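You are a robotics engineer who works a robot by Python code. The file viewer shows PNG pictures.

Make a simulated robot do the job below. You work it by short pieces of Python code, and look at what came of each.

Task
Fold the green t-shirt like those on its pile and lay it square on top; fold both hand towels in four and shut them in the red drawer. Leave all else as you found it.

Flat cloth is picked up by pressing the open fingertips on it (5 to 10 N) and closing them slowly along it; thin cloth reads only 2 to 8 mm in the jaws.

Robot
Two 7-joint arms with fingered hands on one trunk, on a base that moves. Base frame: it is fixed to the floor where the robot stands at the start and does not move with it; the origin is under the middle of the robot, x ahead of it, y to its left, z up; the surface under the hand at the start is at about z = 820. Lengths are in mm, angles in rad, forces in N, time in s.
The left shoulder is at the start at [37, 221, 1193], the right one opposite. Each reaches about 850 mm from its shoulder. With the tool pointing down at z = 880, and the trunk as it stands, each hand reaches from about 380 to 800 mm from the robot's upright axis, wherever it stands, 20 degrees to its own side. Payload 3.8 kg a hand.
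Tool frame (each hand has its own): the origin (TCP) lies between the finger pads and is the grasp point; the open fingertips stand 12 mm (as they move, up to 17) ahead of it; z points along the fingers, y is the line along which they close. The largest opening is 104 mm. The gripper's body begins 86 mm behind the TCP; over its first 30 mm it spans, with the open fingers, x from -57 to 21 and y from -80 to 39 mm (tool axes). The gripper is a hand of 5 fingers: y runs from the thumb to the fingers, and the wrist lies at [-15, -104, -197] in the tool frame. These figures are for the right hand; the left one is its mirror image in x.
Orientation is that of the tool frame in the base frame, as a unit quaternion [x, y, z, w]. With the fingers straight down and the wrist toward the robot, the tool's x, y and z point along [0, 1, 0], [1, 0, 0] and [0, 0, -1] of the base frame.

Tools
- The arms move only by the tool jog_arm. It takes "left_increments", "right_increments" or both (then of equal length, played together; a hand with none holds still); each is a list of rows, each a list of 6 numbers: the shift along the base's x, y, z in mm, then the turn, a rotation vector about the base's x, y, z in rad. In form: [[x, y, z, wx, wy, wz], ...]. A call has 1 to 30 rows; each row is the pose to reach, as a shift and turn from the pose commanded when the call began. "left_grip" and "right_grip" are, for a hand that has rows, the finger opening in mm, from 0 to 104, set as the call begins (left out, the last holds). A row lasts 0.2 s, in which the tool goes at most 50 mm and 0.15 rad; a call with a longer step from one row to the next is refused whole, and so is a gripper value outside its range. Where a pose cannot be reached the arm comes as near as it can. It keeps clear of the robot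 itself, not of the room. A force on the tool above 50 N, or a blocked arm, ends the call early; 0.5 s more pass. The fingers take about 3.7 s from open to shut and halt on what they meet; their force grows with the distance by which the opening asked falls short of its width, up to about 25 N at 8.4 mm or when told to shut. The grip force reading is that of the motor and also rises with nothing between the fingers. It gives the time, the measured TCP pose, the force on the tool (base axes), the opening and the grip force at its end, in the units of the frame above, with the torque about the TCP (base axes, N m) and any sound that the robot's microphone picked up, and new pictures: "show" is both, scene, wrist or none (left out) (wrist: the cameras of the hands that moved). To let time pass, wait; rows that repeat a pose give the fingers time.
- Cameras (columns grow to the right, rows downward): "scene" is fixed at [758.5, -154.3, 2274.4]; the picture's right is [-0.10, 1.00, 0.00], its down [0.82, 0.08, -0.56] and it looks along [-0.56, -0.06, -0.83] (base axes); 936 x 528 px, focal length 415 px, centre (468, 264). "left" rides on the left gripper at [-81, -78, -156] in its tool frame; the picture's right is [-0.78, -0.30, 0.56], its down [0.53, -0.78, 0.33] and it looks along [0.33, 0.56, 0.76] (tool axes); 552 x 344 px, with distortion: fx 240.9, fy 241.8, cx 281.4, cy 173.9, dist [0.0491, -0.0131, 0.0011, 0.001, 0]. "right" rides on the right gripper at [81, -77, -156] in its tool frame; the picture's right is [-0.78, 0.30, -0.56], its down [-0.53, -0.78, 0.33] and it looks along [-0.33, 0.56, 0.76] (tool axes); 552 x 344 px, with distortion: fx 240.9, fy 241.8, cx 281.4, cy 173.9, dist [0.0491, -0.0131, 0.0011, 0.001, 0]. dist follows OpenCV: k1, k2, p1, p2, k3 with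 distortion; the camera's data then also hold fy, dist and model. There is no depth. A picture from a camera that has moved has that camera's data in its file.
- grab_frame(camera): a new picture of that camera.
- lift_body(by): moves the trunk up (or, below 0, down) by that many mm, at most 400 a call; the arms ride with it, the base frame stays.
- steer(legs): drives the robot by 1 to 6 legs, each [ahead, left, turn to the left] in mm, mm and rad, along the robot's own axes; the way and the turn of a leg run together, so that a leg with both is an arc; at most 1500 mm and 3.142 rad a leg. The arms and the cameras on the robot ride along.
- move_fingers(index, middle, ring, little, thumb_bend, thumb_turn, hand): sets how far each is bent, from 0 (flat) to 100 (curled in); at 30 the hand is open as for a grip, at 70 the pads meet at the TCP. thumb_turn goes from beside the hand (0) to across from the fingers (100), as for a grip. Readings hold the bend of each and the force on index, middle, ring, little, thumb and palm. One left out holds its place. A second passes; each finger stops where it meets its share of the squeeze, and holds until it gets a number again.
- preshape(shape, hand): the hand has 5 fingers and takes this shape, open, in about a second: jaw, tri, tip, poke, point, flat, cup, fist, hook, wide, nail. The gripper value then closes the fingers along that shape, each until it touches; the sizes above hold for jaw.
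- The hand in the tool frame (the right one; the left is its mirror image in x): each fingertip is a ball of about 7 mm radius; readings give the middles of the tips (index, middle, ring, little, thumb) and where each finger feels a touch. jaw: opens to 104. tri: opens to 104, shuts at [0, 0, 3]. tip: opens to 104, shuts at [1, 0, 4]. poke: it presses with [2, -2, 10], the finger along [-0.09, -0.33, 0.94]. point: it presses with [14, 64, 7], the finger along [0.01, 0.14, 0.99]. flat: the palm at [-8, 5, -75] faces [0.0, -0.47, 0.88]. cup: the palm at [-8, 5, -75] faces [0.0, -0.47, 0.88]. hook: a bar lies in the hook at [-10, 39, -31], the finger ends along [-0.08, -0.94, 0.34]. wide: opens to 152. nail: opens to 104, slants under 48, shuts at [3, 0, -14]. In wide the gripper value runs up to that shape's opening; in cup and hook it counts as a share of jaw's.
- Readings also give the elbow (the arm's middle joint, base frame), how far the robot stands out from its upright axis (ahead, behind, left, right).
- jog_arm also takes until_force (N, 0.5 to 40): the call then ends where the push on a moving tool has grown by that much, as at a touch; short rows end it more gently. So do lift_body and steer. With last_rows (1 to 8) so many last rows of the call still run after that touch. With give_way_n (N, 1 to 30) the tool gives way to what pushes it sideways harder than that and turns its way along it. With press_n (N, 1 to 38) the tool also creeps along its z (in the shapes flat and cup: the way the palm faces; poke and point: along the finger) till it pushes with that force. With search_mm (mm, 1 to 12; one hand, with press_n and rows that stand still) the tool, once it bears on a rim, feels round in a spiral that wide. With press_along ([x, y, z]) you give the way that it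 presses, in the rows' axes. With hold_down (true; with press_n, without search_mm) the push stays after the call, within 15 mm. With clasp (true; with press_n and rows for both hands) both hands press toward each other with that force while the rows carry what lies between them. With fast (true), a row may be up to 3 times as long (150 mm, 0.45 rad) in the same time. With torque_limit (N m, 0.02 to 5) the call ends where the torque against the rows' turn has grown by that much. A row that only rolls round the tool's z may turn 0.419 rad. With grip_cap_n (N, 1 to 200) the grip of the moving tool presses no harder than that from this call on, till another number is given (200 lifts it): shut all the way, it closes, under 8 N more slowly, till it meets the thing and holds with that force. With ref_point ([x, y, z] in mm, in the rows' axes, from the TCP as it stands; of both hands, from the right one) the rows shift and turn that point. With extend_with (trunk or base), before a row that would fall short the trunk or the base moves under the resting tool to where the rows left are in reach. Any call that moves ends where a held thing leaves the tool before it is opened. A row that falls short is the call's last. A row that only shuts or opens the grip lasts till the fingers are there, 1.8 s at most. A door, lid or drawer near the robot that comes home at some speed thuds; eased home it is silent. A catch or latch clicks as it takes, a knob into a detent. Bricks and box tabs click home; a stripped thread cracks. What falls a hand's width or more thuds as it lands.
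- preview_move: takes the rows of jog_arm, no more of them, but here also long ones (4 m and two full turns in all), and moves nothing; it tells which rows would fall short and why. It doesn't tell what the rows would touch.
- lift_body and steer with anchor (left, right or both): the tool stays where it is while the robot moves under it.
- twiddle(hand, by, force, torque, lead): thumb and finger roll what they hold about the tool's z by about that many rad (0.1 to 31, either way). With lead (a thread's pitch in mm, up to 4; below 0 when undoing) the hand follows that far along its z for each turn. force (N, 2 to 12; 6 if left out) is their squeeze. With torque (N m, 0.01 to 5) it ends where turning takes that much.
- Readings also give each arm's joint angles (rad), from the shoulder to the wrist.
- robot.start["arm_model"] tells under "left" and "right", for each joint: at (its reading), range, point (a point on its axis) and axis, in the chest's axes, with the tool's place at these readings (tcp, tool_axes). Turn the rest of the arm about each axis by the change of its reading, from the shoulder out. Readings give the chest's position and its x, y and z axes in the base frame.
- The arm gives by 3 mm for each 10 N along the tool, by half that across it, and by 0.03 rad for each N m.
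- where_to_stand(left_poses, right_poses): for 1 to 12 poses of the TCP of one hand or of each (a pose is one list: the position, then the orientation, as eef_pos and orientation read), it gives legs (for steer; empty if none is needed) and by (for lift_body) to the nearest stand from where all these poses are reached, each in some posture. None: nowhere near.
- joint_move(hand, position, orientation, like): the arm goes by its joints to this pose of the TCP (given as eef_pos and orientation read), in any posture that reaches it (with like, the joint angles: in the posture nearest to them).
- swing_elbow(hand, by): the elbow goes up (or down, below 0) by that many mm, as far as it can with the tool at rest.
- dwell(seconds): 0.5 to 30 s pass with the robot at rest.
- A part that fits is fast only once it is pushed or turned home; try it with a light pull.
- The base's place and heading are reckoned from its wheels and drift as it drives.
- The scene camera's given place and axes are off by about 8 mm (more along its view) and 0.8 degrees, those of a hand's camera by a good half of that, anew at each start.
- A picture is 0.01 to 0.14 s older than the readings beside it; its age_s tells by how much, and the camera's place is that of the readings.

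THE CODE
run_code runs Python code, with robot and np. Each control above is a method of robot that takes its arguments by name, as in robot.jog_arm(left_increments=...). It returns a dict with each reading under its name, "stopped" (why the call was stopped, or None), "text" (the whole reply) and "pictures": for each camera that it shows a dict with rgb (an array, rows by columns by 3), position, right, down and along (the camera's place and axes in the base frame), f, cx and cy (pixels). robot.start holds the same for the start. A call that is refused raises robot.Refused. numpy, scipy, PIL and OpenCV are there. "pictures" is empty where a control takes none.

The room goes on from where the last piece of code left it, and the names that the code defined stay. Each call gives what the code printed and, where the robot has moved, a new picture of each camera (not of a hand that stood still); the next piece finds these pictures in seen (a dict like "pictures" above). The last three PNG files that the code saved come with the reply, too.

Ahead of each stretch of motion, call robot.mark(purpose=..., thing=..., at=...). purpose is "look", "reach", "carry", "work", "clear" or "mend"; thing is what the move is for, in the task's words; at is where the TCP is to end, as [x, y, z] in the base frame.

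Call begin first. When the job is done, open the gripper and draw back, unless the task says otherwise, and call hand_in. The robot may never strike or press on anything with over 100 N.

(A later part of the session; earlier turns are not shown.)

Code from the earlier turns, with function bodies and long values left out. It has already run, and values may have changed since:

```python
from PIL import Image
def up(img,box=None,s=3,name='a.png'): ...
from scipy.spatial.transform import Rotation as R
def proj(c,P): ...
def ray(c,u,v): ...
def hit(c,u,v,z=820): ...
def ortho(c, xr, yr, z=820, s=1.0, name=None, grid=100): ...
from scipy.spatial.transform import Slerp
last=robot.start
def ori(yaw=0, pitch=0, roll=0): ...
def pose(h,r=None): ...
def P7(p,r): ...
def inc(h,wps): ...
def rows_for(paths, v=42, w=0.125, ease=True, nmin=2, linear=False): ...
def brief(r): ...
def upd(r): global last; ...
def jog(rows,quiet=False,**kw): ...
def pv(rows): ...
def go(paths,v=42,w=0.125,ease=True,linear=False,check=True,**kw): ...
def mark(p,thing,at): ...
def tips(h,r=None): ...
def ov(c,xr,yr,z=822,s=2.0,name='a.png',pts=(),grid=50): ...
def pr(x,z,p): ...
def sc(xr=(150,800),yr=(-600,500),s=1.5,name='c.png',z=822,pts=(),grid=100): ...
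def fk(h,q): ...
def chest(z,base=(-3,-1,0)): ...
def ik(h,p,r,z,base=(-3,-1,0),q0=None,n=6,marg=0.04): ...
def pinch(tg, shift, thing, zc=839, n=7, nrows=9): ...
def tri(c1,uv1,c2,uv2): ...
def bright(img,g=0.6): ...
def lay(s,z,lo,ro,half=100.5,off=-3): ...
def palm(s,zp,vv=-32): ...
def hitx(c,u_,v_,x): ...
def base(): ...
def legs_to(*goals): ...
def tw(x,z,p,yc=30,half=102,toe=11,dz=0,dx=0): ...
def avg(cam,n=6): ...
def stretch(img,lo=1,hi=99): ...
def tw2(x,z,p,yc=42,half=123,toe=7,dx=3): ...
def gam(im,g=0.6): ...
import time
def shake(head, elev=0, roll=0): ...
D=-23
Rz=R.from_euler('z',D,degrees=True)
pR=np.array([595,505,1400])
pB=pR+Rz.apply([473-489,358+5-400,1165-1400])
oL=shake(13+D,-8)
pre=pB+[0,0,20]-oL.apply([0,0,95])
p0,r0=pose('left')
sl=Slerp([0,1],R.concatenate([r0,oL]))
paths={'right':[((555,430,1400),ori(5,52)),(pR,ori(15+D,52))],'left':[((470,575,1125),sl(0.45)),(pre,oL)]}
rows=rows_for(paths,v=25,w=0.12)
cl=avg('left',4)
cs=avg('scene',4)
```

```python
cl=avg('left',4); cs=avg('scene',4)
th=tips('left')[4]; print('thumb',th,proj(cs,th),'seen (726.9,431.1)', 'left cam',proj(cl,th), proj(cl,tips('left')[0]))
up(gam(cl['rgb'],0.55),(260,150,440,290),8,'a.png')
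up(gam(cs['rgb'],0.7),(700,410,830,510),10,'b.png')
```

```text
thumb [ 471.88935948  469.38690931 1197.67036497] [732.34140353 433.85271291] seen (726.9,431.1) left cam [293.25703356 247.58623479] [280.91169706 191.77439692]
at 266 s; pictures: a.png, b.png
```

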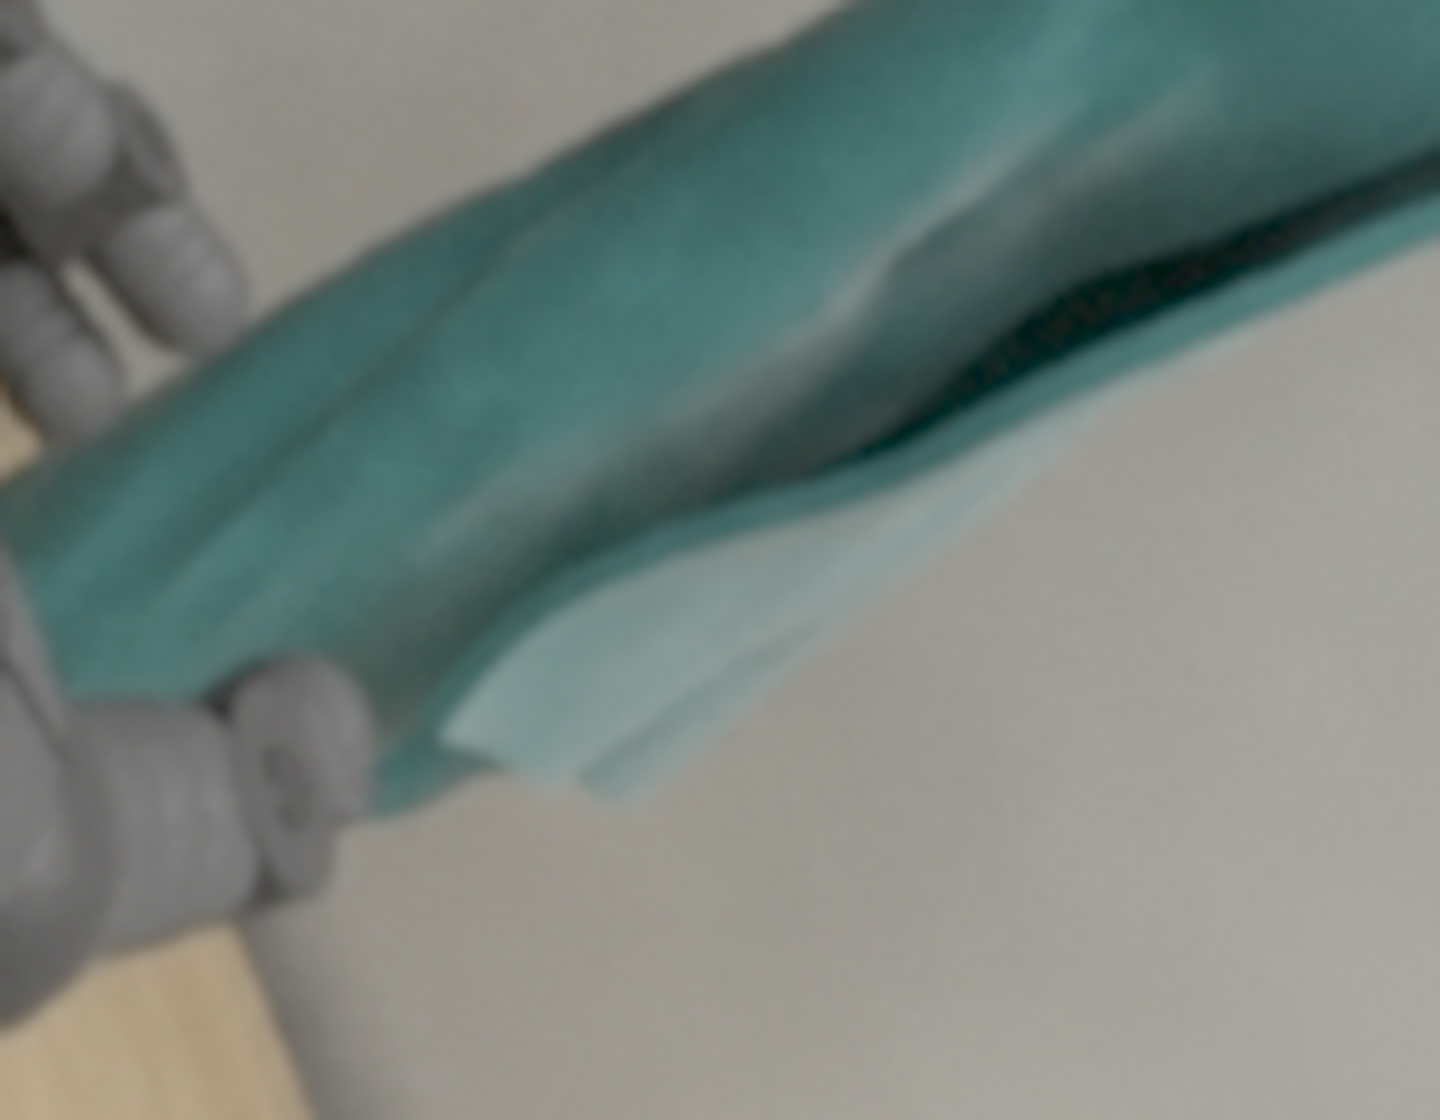

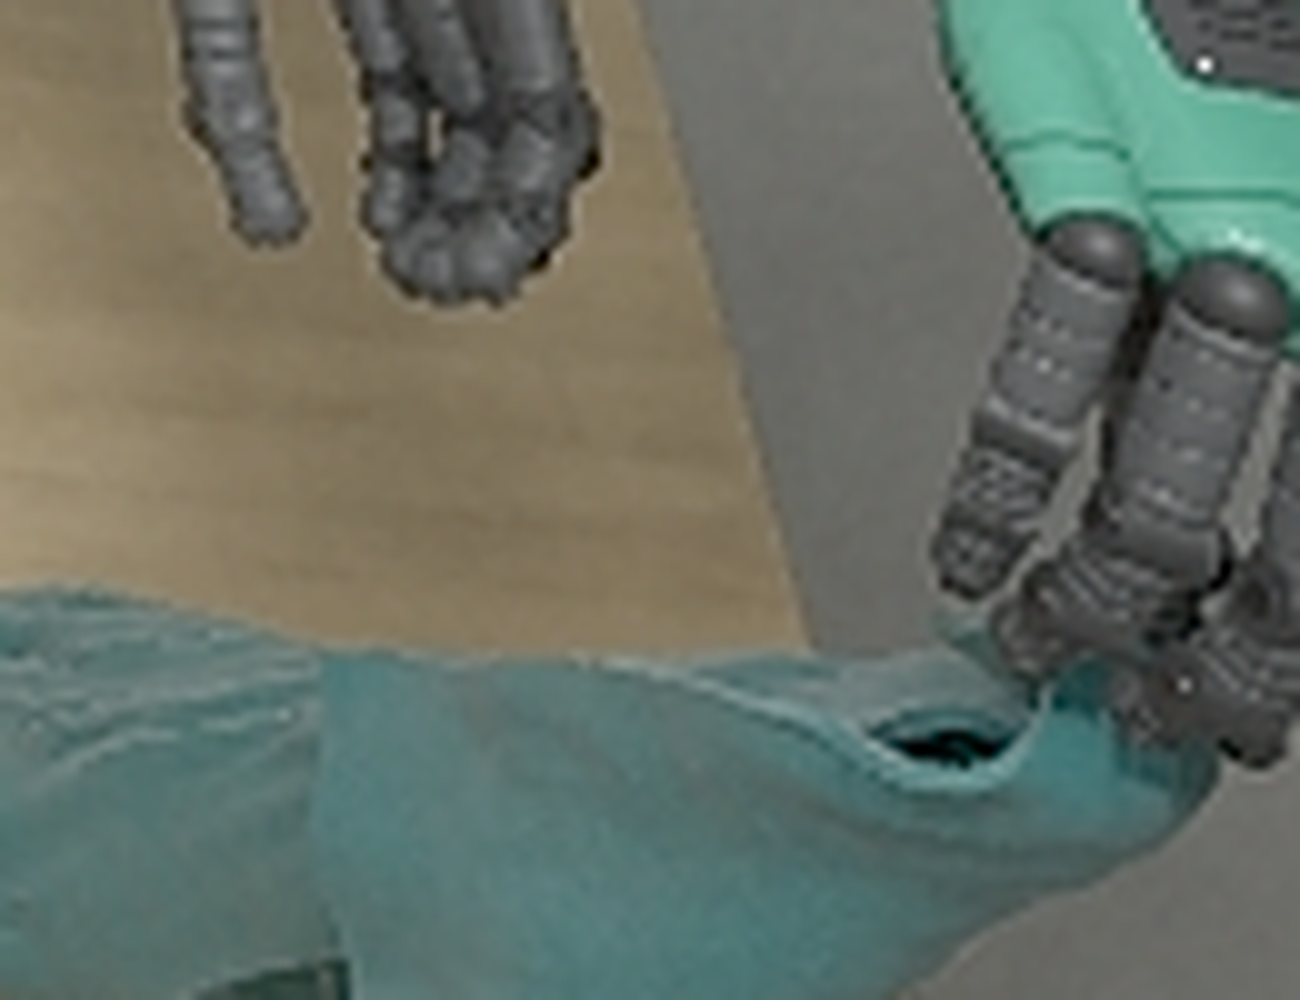

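```python
dS=np.array([5.3,2.6]); dL=np.array([-4.1,5.3])
print('B',tri(cs,np.array([732,475.5])+dS,cl,np.array([314.8,242.3])+dL))
curve=np.array([(728,475.3),(732,475.5),(745,475.6),(760,475.8),(772,479),(785,484),(792,488)])
uu=np.linspace(728,792,129); vv=np.interp(uu,curve[:,0],curve[:,1])
for uv in [(314.8,242.3),(322.5,230.6),(332.5,222.3),(350,215),(372.5,208),(397.5,197),(435,178)]:
    res=[tri(cs,np.array([u,v])+dS,cl,np.array(uv)+dL) for u,v in zip(uu,vv)]; i=np.argmin([a[1] for a in res]); print(uv,uu[i],res[i])
print('long edge',tri(cs,np.array([731,493])+dS,cl,np.array([328.5,249])+dL))
# body's inner side, taken at x=575..600
for uv in [(315,215),(330,207),(350,198),(366,188)]:
    print(uv,[hitx(cl,*(np.array(uv)+dL),x).round() for x in (570,590)])
print(pose('left')[0],tips('left').round())
```

```text
B (array([ 564.,  477., 1158.]), 2.0)
(314.8, 242.3) 731.0 (array([ 564.,  476., 1157.]), 0.1)
(322.5, 230.6) 737.5 (array([ 565.,  483., 1172.]), 0.3)
(332.5, 222.3) 742.0 (array([ 567.,  485., 1187.]), 0.1)
(350, 215) 746.0 (array([ 570.,  483., 1207.]), 0.3)
(372.5, 208) 750.0 (array([ 573.,  478., 1230.]), 0.3)
(397.5, 197) 756.0 (array([ 576.,  475., 1256.]), 0.2)
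(435, 178) 766.5 (array([ 584.,  474., 1292.]), 0.2)
long edge (array([ 601.,  469., 1150.]), 3.8)
(315, 215) [array([ 570.,  503., 1170.]), array([ 590.,  508., 1160.])]
(330, 207) [array([ 570.,  501., 1191.]), array([ 590.,  506., 1183.])]
(350, 198) [array([ 570.,  498., 1217.]), array([ 590.,  502., 1210.])]
(366, 188) [array([ 570.,  497., 1237.]), array([ 590.,  502., 1232.])]
[ 473.3  493.2 1197.8] [[ 482.  515. 1203.]
 [ 479.  516. 1186.]
 [ 473.  517. 1170.]
 [ 459.  522. 1158.]
 [ 472.  469. 1198.]]
at 266 s; pictures: none, as the robot has not moved
```

```python
mark('reach','teal hand towel',(585,481,1180))
r=go({'left':[((585,481.5,1180),oL)]},v=16,left_grip=21,quiet=True)
cl=avg('left',2); cs=avg('scene',3)
up(gam(cl['rgb'],0.55),(200,130,420,300),6,'a.png')
up(gam(cs['rgb'],0.7),(700,420,830,520),10,'b.png'); print(pose('left')[0],last['left_width'])
```

```text
[ 585.   481.  1179.8] 20.0
at 269 s; pictures: scene, left, a.png, b.png
```

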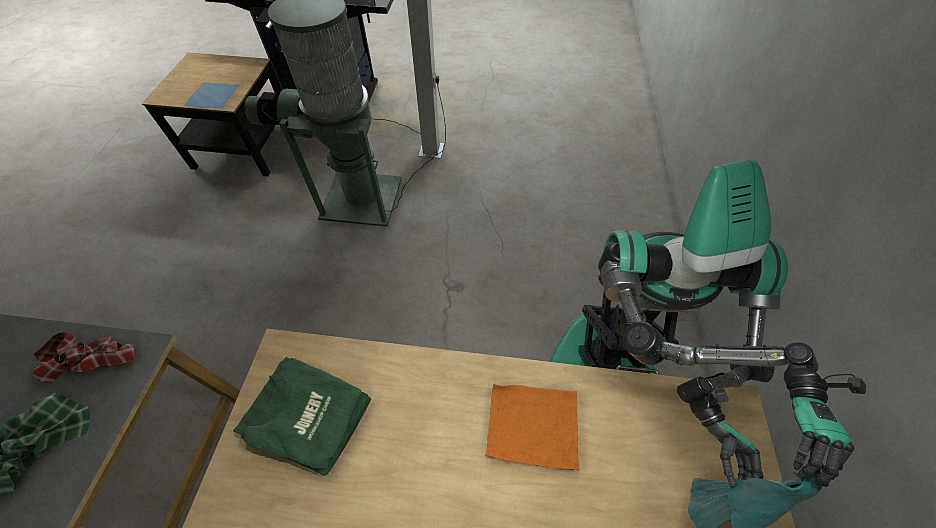

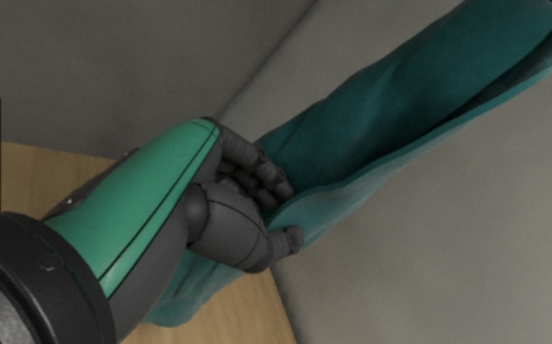

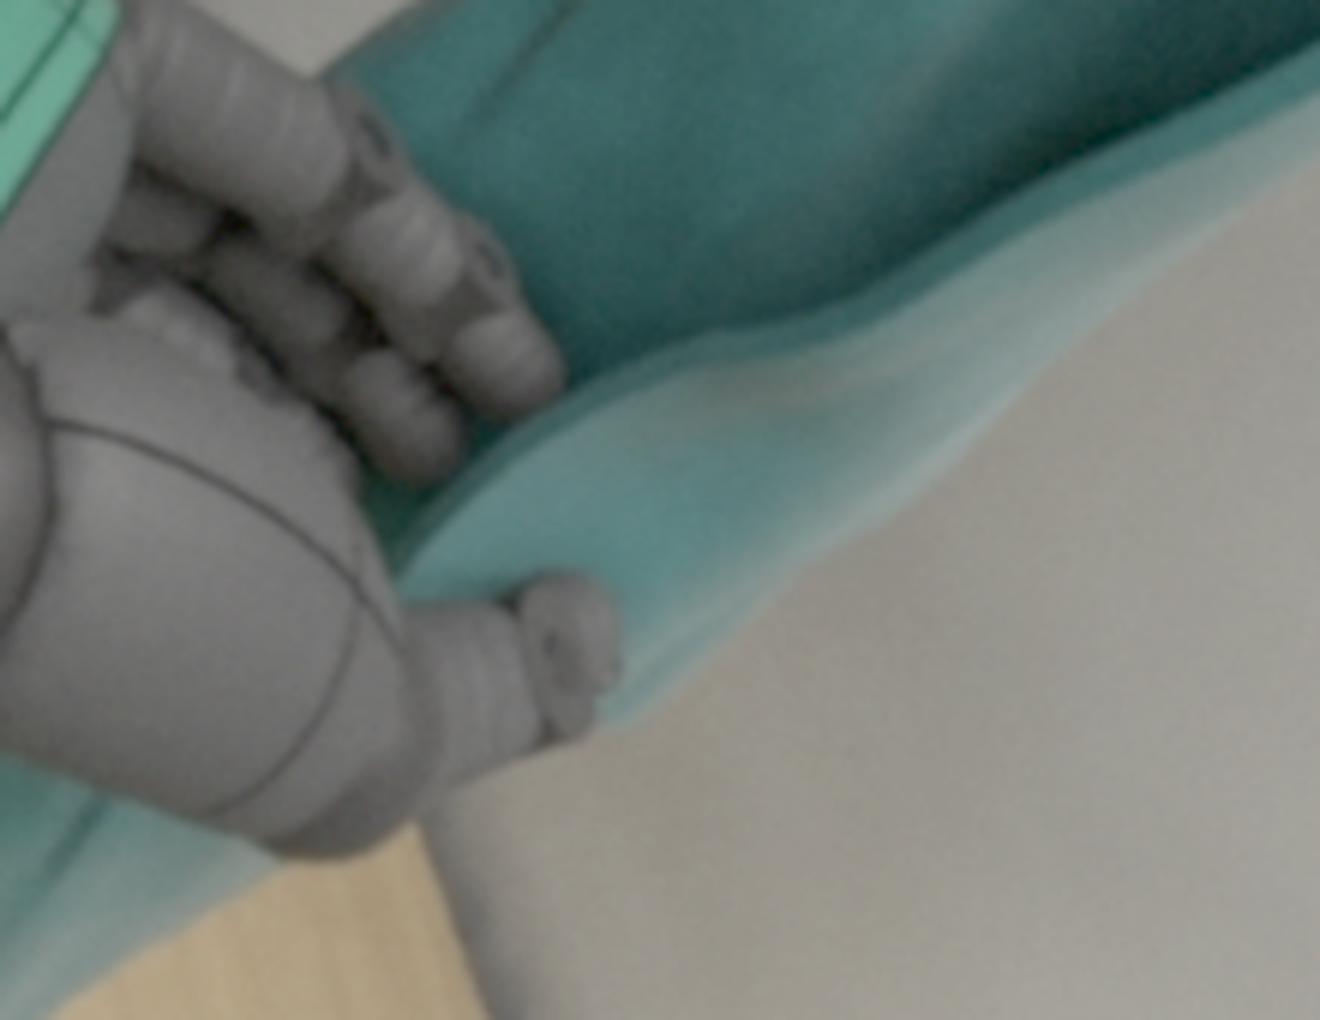

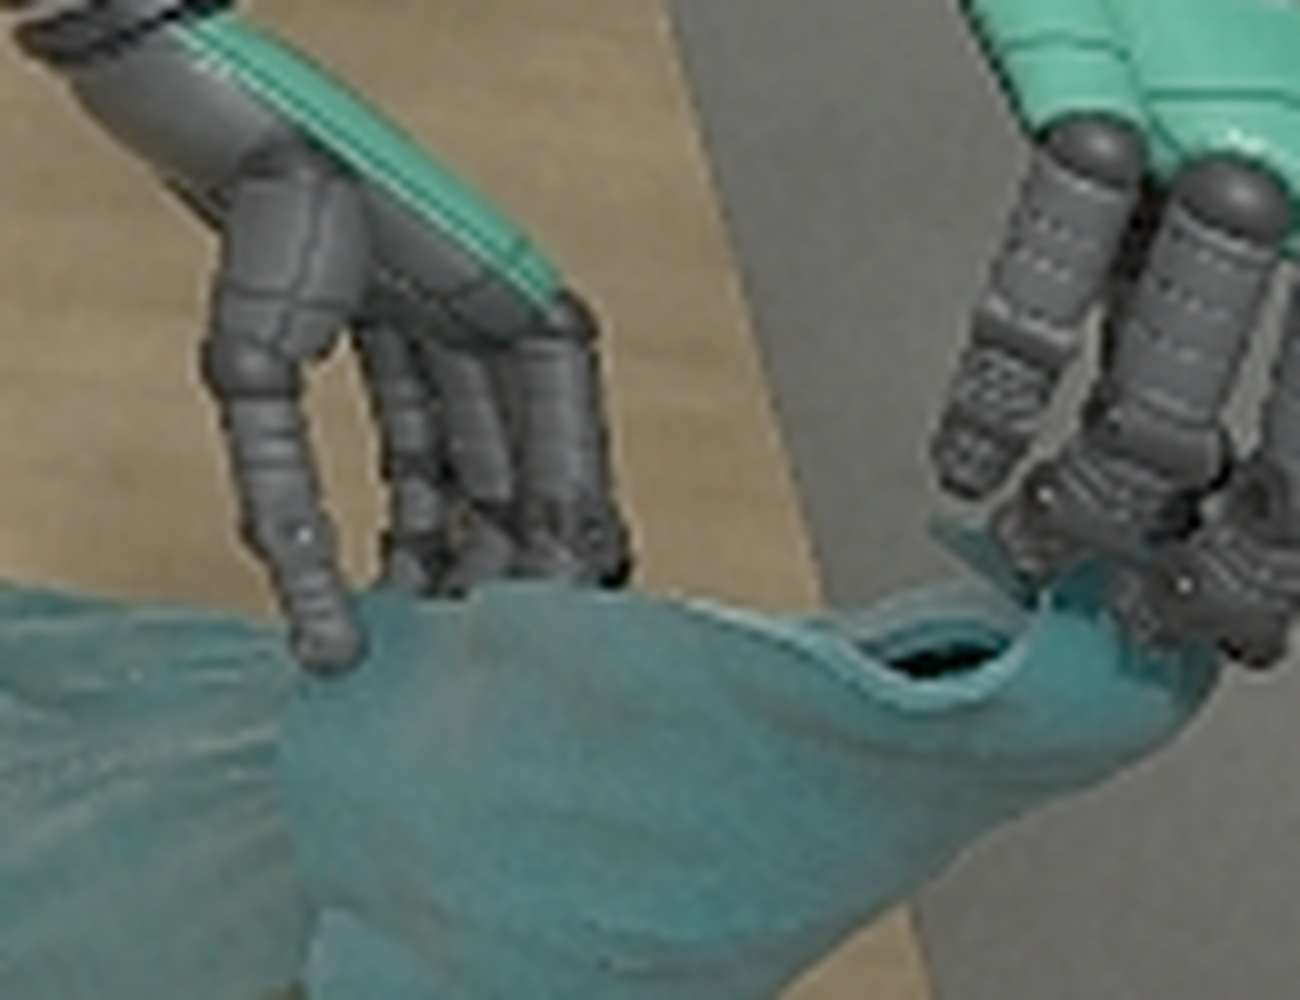

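```python
mark('work','teal hand towel',(591,479,1179))
r=jog({'left':[[3,-1,-.5,0,0,0],[6,-2,-1,0,0,0]]+[[6,-2,-1,0,0,0]]*5},left_grip=0)
print(tips('left').round(1))
cl=avg('left',2); cs=avg('scene',3)
up(gam(cl['rgb'],0.55),(200,130,420,300),6,'a.png')
up(gam(cs['rgb'],0.7),(700,420,830,520),10,'b.png')
```

```text
t=270.3 stopped=None base=[-60.1, 473.0, 0.03] chest=[-64.1, 474.5, 1199.9]
 left: p=[590.8, 480.1, 1179.2] q=[0.066, 0.752, -0.056, 0.654] F=[-1.4, -5.2, -2.0] w=0.0 gf=25.0 ff=[0.0, 0.0, 0.0, 0.0, 0.0, 0.0] j=[1.117, -0.026, -0.956, 1.477, -0.599, -1.648, 2.59] el=[227.0, 672.8, 1060.2]
 right: p=[595.4, 504.9, 1400.2] q=[0.679, 0.588, 0.288, 0.332] F=[-0.2, 0.1, -0.4] w=0.0 gf=25.1 ff=[0.1, 0.0, 0.1, 0.0, 0.0, 0.0] j=[1.719, -0.005, -0.857, 1.278, -0.065, -1.459, 0.866] el=[271.9, 287.2, 1232.2]
 >> left joints allow a turn about the tool's z of: [6.283, -1.047]
[[ 596.3  480.9 1185.9]
 [ 594.1  481.8 1167.4]
 [ 587.   479.6 1151.9]
 [ 573.8  483.8 1138.7]
 [ 593.3  470.6 1179.2]]
at 271 s; pictures: scene, left, a.png, b.png
```

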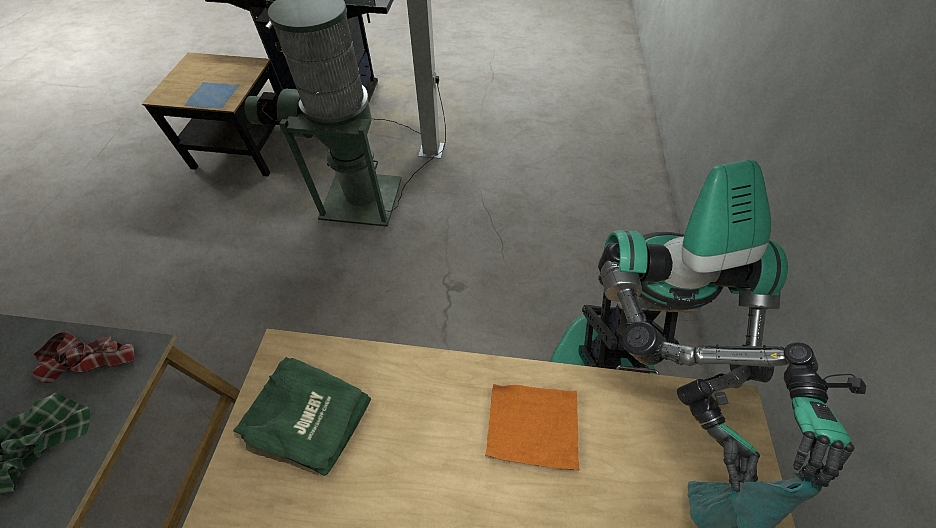

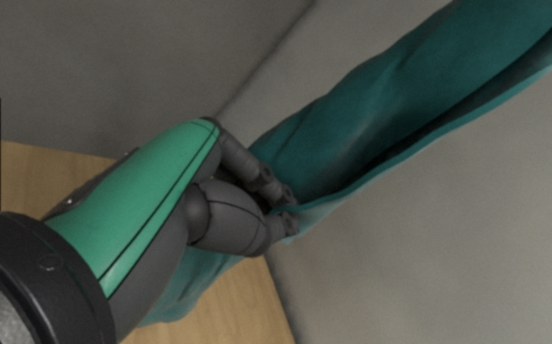

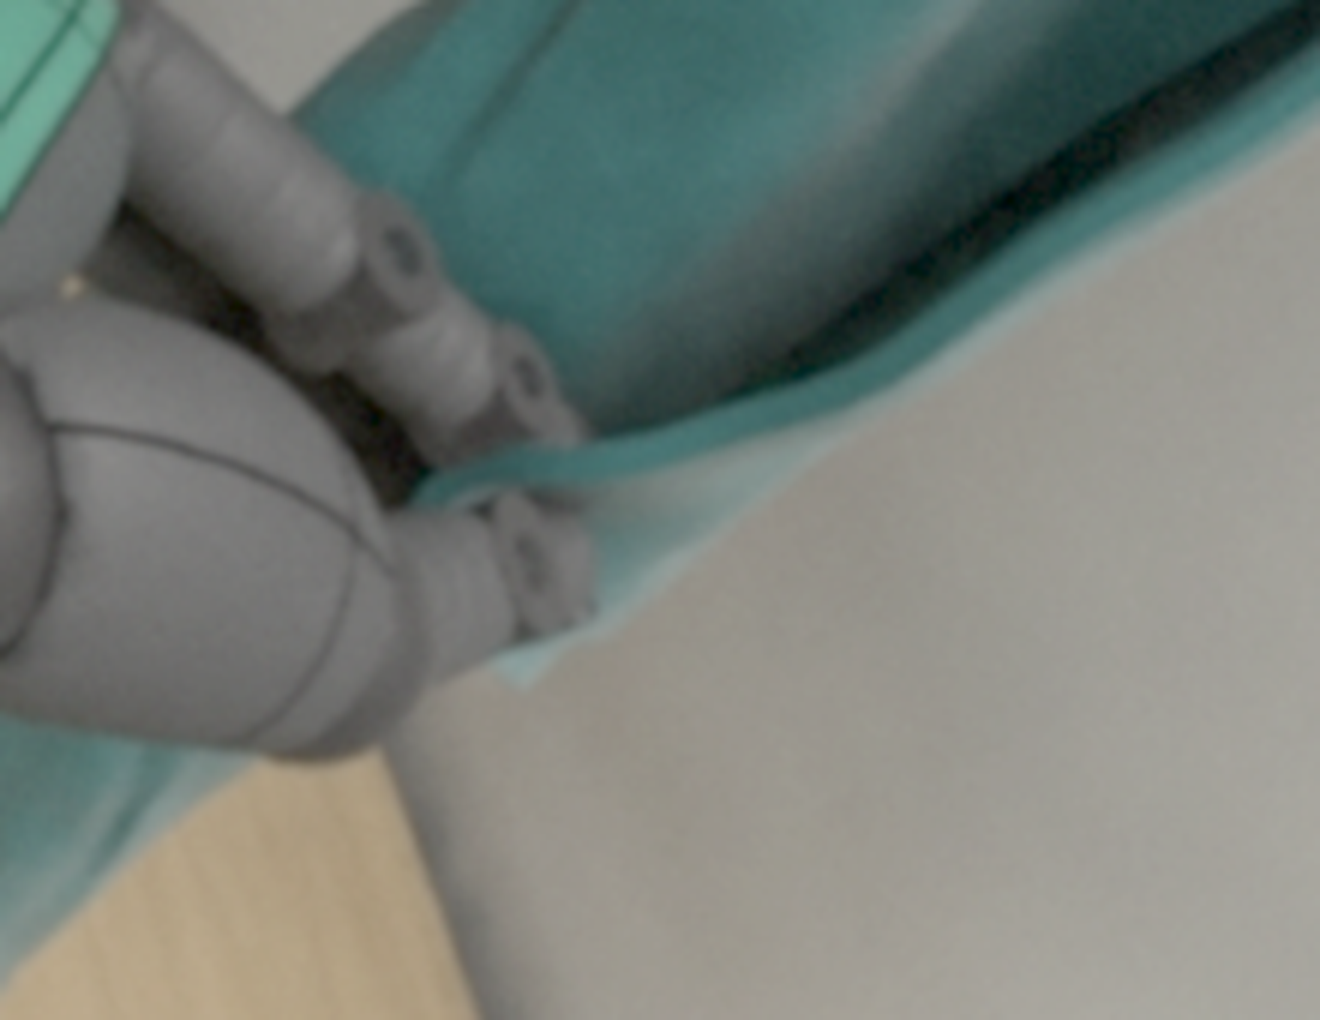

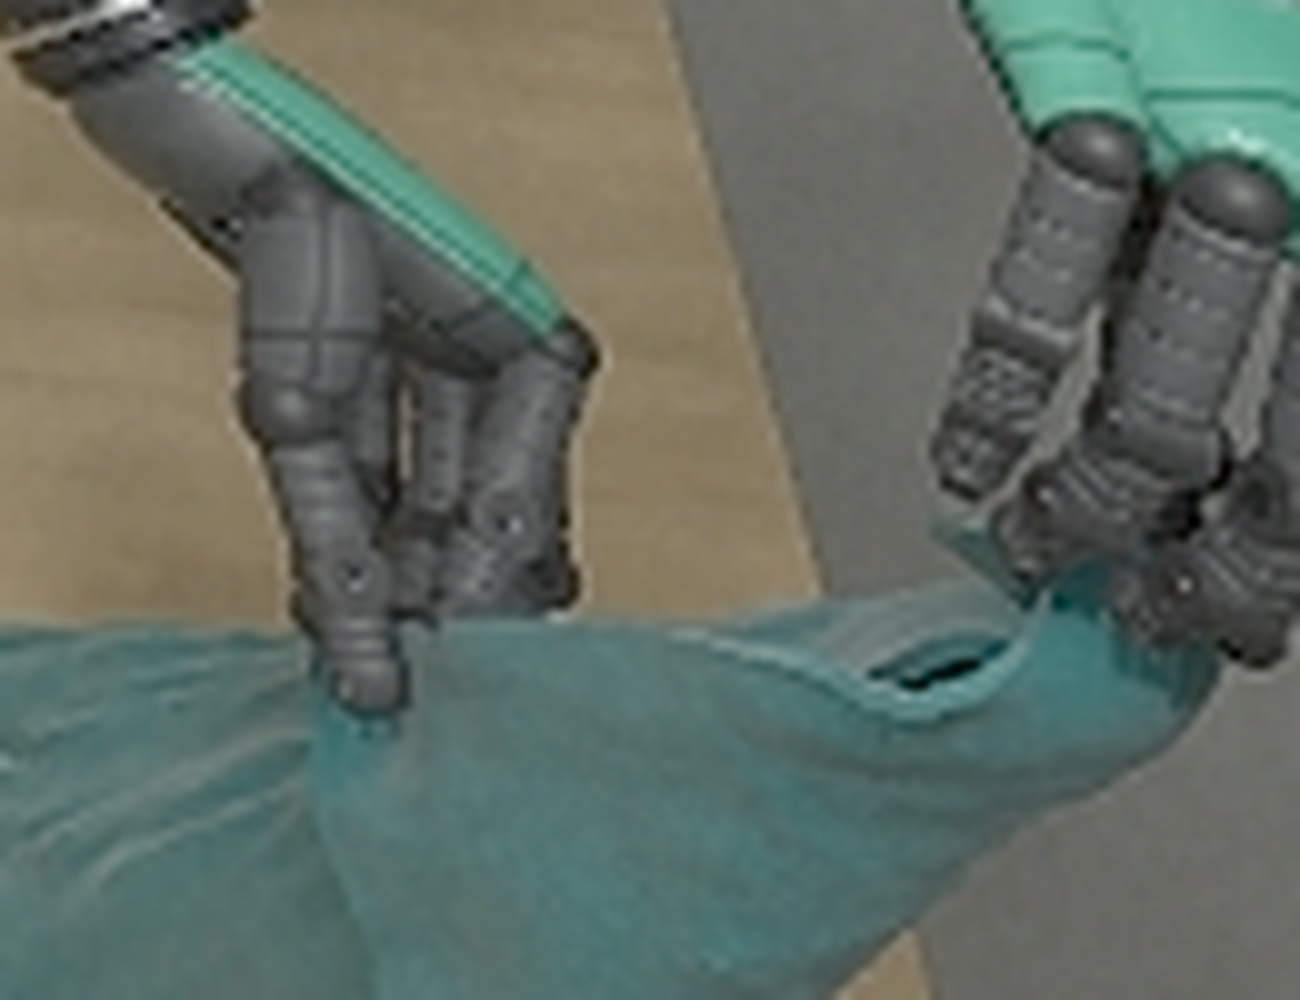

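```python
pl,rl=pose('left'); pr_,rr=pose('right')
oLf=ori(-10,57); oRf=ori(14,57)
sl=Slerp([0,1],R.concatenate([rl,oLf])); sr=Slerp([0,1],R.concatenate([rr,oRf]))
print(np.degrees((oLf*rl.inv()).magnitude()))
WL=[];WR=[]
for t,pR_,dx in [(0.25,(625,470,1408),-30),(0.5,(670,420,1405),-38),(0.75,(725,365,1388),-22),(1,(770,322,1362),0)]:
    a=np.radians(-6.5+96.5*t); d=np.sqrt((222+5*t)**2-dx**2)
    WR.append((pR_,sr(t))); WL.append((np.array(pR_)+[dx,d*np.sin(a),-d*np.cos(a)],sl(t)))
print([w[0].round() for w in WL])
rows=rows_for({'left':WL,'right':WR},v=22,w=0.1); r=pv(rows)
```

```text
92.60309661918373
[array([ 595.,  537., 1197.]), array([ 632.,  567., 1240.]), array([ 703.,  570., 1296.]), array([ 770.,  549., 1362.])]
19 rows: every row is in reach
at 273 s; pictures: scene
```

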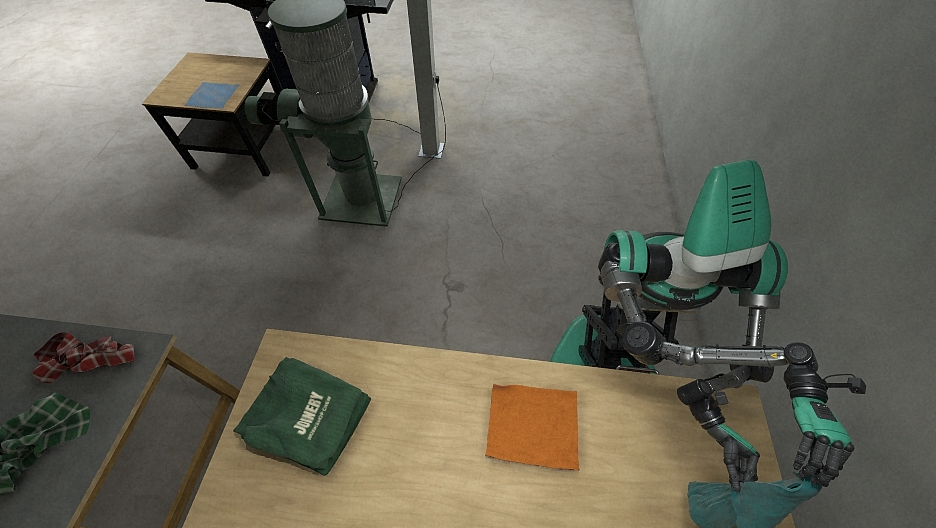

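```python
oLf=ori(-10,48); oRf=ori(14,48)
sl=Slerp([0,1],R.concatenate([rl,oLf])); sr=Slerp([0,1],R.concatenate([rr,oRf]))
WL=[];WR=[]
for t,pR_,dx in [(0.25,(605,470,1408),-30),(0.5,(620,420,1405),-38),(0.75,(635,365,1388),-22),(1,(650,322,1362),0)]:
    a=np.radians(-6.5+96.5*t); d=np.sqrt((222+5*t)**2-dx**2)
    WR.append((pR_,sr(t))); WL.append((np.array(pR_)+[dx,d*np.sin(a),-d*np.cos(a)],sl(t)))
mark('work','teal hand towel',WL[-1][0])
r=go({'left':WL,'right':WR},v=22,w=0.1)
time.sleep(1.5)
cr=avg('right',2); cl=avg('left',2); cs=avg('scene',3)
Image.fromarray(gam(np.hstack([cl['rgb'],cr['rgb']]))).resize((1656,516),Image.LANCZOS).save('a.png')
up(gam(cs['rgb'],0.7),(620,380,900,528),5,'b.png')
```

```text
t=277.0 stopped=None base=[-60.1, 473.0, 0.032] chest=[-64.1, 474.6, 1200.2]
 left: p=[649.4, 547.2, 1363.1] q=[0.7, 0.586, 0.261, 0.313] F=[0.0, -7.4, -1.9] w=0.0 gf=25.4 ff=[0.1, 0.0, 0.0, 0.0, 0.0, 0.0] j=[1.766, 0.403, -1.042, 1.312, 0.583, -0.942, 0.747] el=[241.0, 796.0, 1241.0]
 right: p=[649.2, 323.8, 1362.0] q=[0.563, 0.719, 0.322, 0.25] F=[-0.4, 4.6, 0.0] w=0.0 gf=24.8 ff=[0.0, 0.0, 0.0, 0.0, 0.0, 0.0] j=[1.473, 0.469, -0.524, 1.415, 0.613, -1.03, 0.305] el=[252.8, 144.1, 1172.2]
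 >> left joints allow a turn about the tool's z of: [1.222, -1.396]
 >> right joints allow a turn about the tool's z of: [1.92, -1.222]
at 279 s; pictures: scene, right, left, a.png, b.png
```

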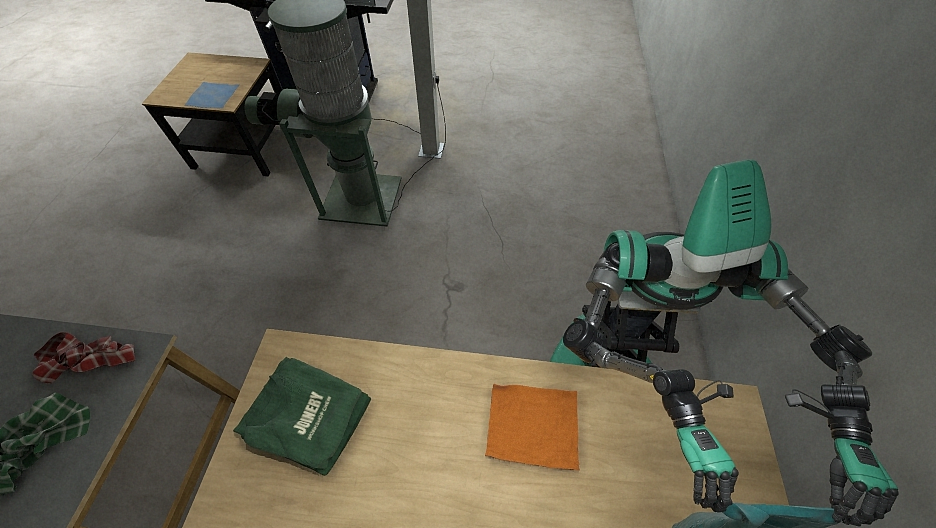

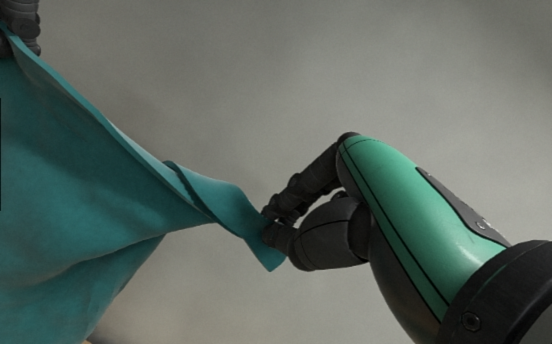

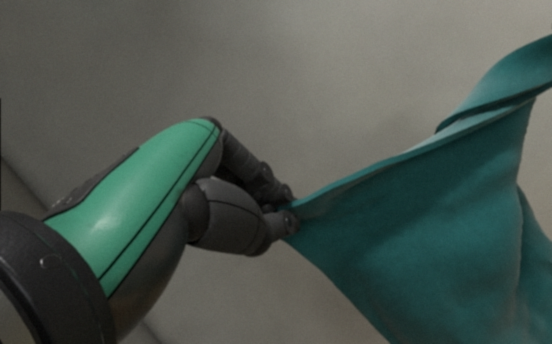

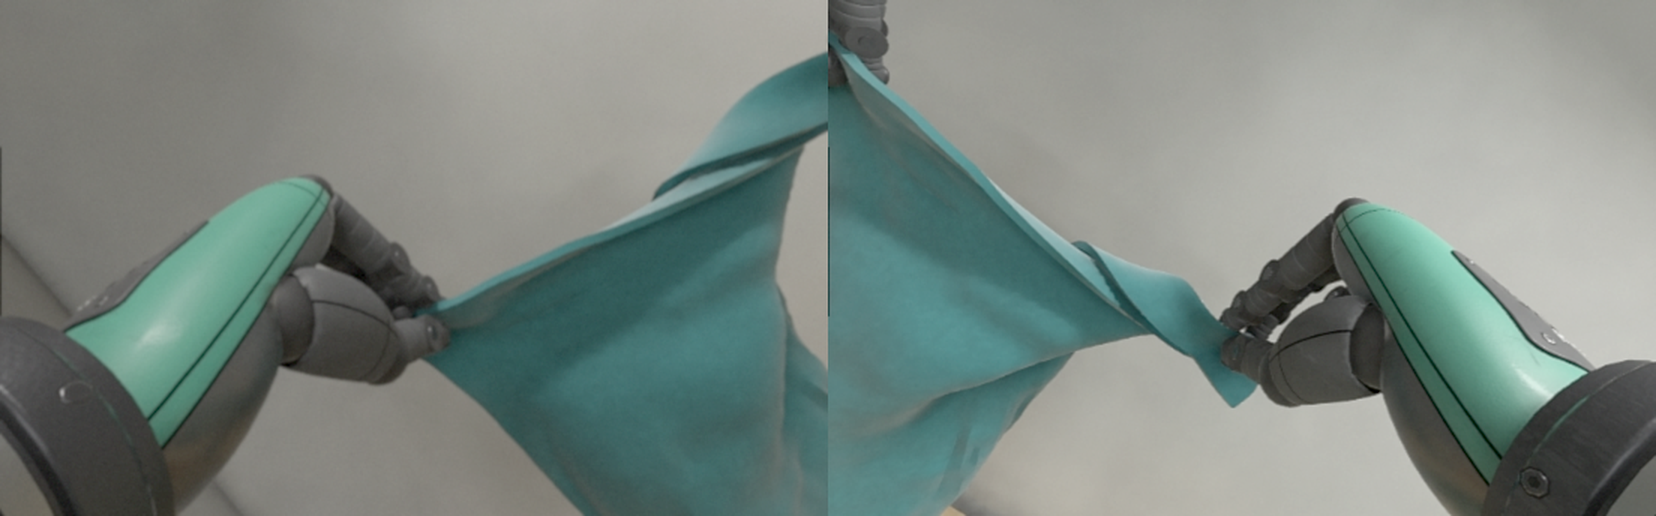

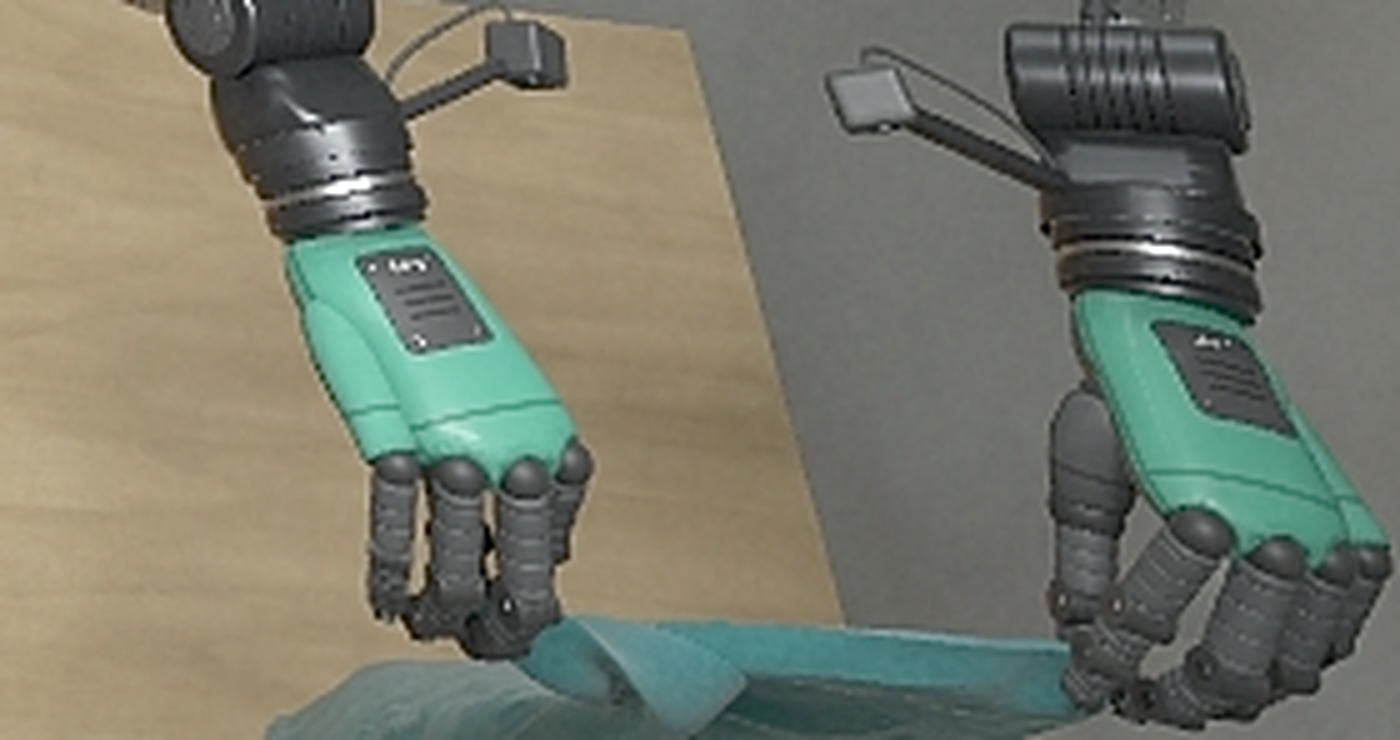

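```python
def side(head,elev=0):
    # right hand, index up, fingers along heading
    h,e=np.radians([head,elev]); z=np.array([np.cos(h)*np.cos(e),np.sin(h)*np.cos(e),np.sin(e)]); y=np.array([np.sin(h),-np.cos(h),0]); x=np.cross(y,z)
    return R.from_matrix(np.c_[x,y,z])
pl,rl=pose('left'); pr_,rr=pose('right')
oRs=side(62,-8); sr=Slerp([0,1],R.concatenate([rr,oRs])); print(np.degrees((oRs*rr.inv()).magnitude()))
WL=[];WR=[]
for t in (0.33,0.66,1):
    pL=pl+t*(np.array([600,530,1398])-pl); a=np.radians(76*t); d=222-8*t
    WL.append((pL,rl)); WR.append((pL+[-14*t,-d*np.cos(a),-d*np.sin(a)],sr(t)))
print([w[0].round() for w in WR])
rows=rows_for({'left':WL,'right':WR},v=26,w=0.125); r=pv(rows)
if 'every row' in r['text']:
    mark('mend','teal hand towel',WR[-1][0])
    r=jog(rows)
    cr=avg('right',2); cs=avg('scene',3)
    up(gam(cr['rgb']),None,2.5,'a.png'); up(gam(cs['rgb'],0.7),(620,380,900,528),5,'b.png')
```

```text
84.49433229219301
[array([ 628.,  343., 1282.]), array([ 608.,  397., 1220.]), array([ 586.,  478., 1190.])]
14 rows: every row is in reach
t=284.8 stopped=None base=[-60.1, 473.0, 0.03] chest=[-64.1, 474.5, 1199.8]
 left: p=[600.8, 531.3, 1396.2] q=[0.699, 0.587, 0.261, 0.313] F=[-0.2, -3.2, -2.6] w=0.0 gf=24.9 ff=[0.0, 0.1, 0.1, 0.0, 0.1, 0.1] j=[1.829, 0.422, -1.028, 1.445, 0.607, -1.094, 0.796] el=[236.0, 802.1, 1256.9]
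 right: p=[586.5, 477.0, 1190.0] q=[0.646, 0.392, 0.562, -0.338] F=[0.1, -0.7, 0.1] w=0.0 gf=24.7 ff=[0.0, 0.1, 0.1, 0.1, 0.0, 0.0] j=[0.782, 0.192, -0.38, 1.808, 0.311, -0.901, 1.653] el=[188.0, 216.1, 990.9]
 >> left joints allow a turn about the tool's z of: [1.571, -1.571]
 >> right joints allow a turn about the tool's z of: [2.443, -6.109]
at 285 s; pictures: scene, right, left, a.png, b.png
```

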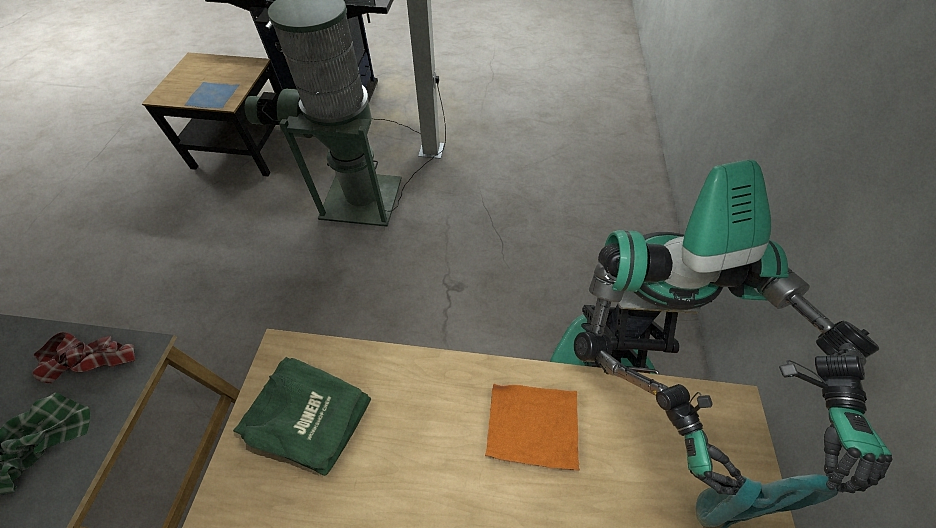

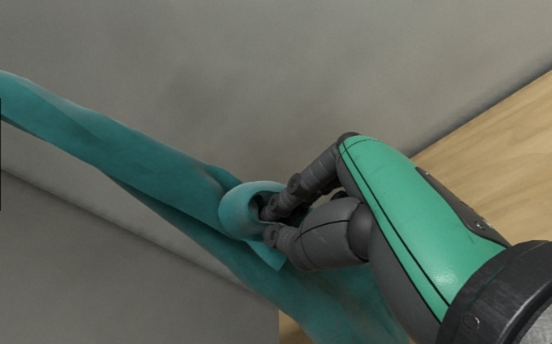

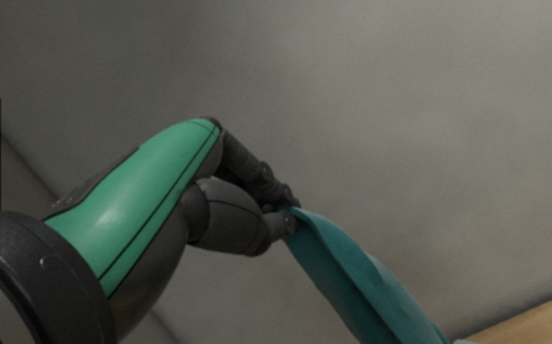

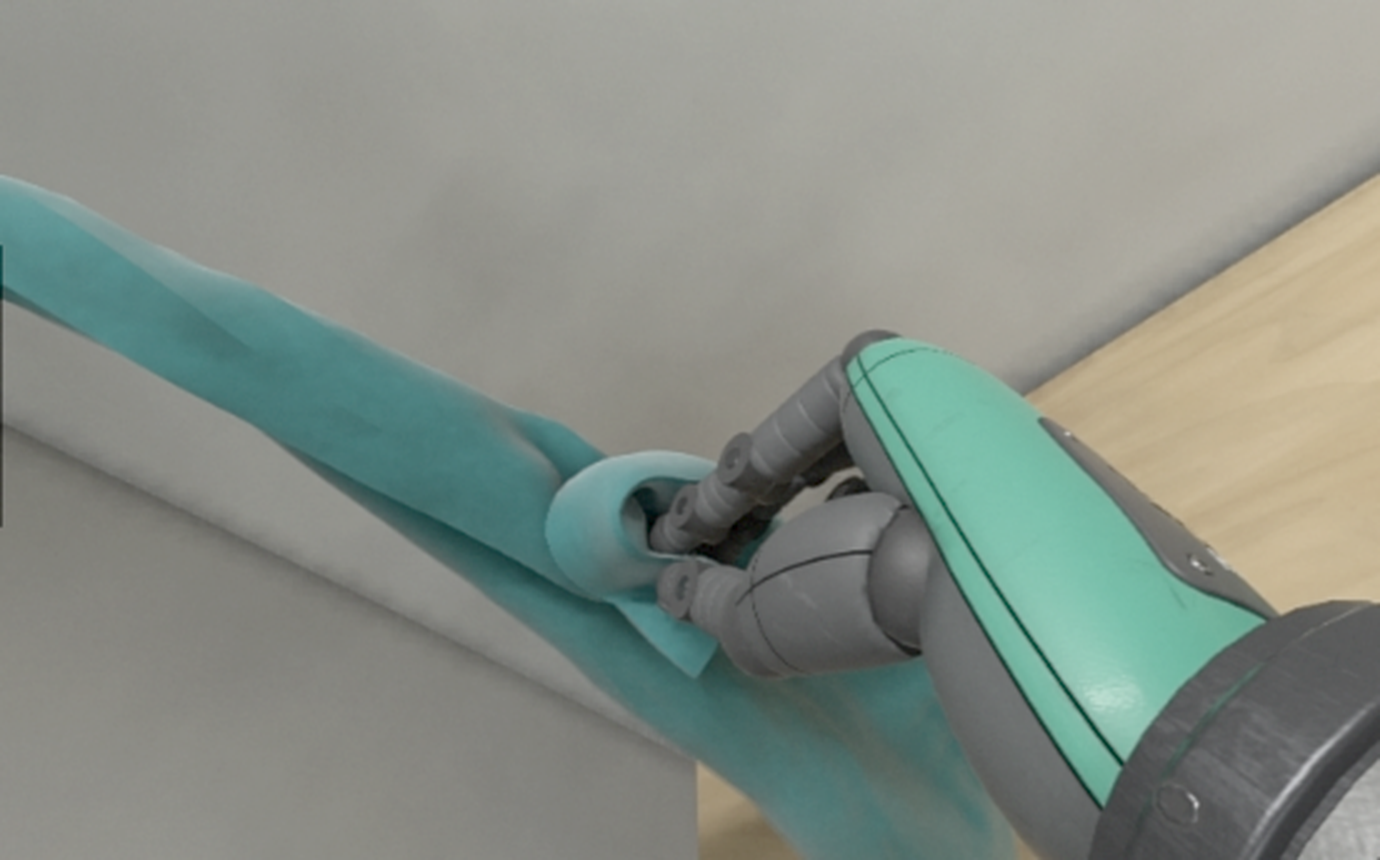

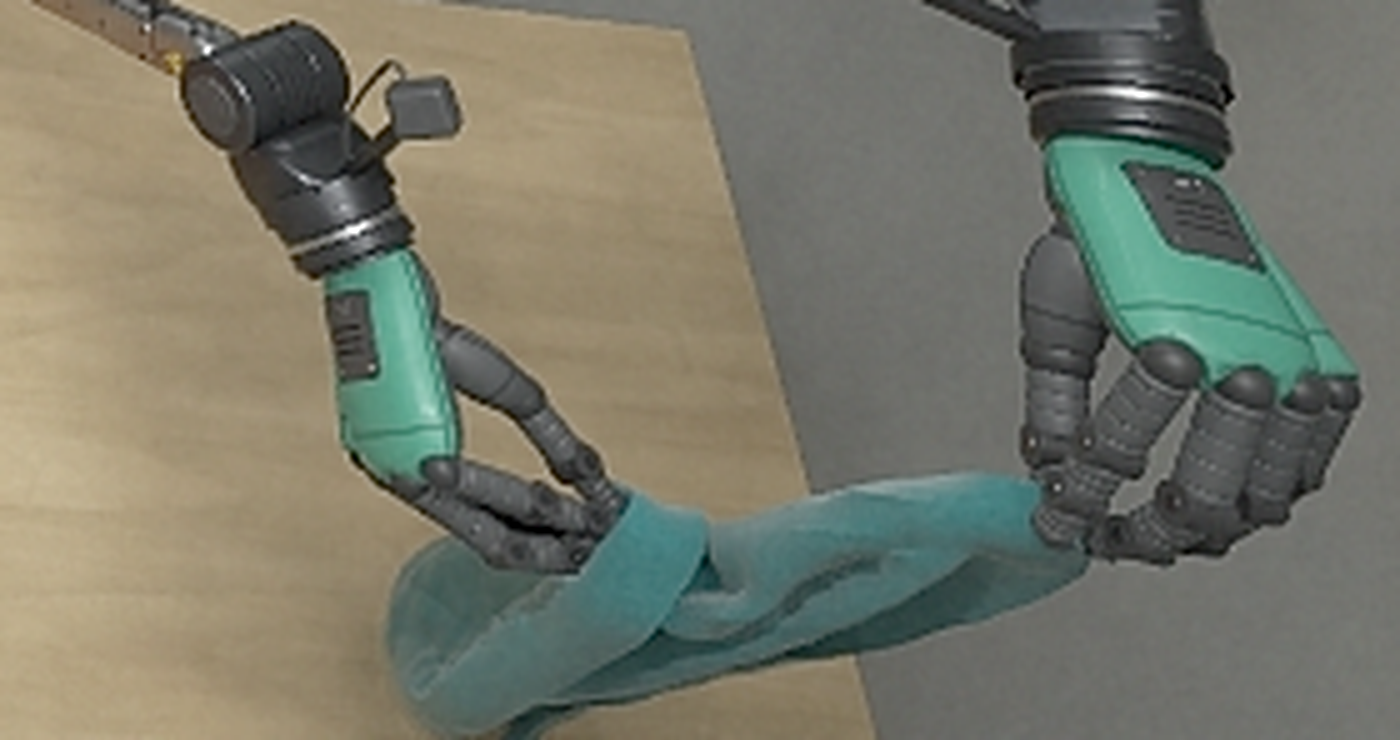

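```python
mark('mend','teal hand towel',(545,400,1165))
r=jog({'right':[[0,0,0,0,0,0],[0,0,0,0,0,0],[-3,-6,0,0,0,0],[-11,-21,-2,0,0,0],[-22,-42,-8,0,0,0],[-33,-62,-17,0,0,0],[-41,-77,-25,0,0,0]]},right_grip=32,quiet=True)
time.sleep(2)
```

```text
at 288 s; pictures: scene, right
```

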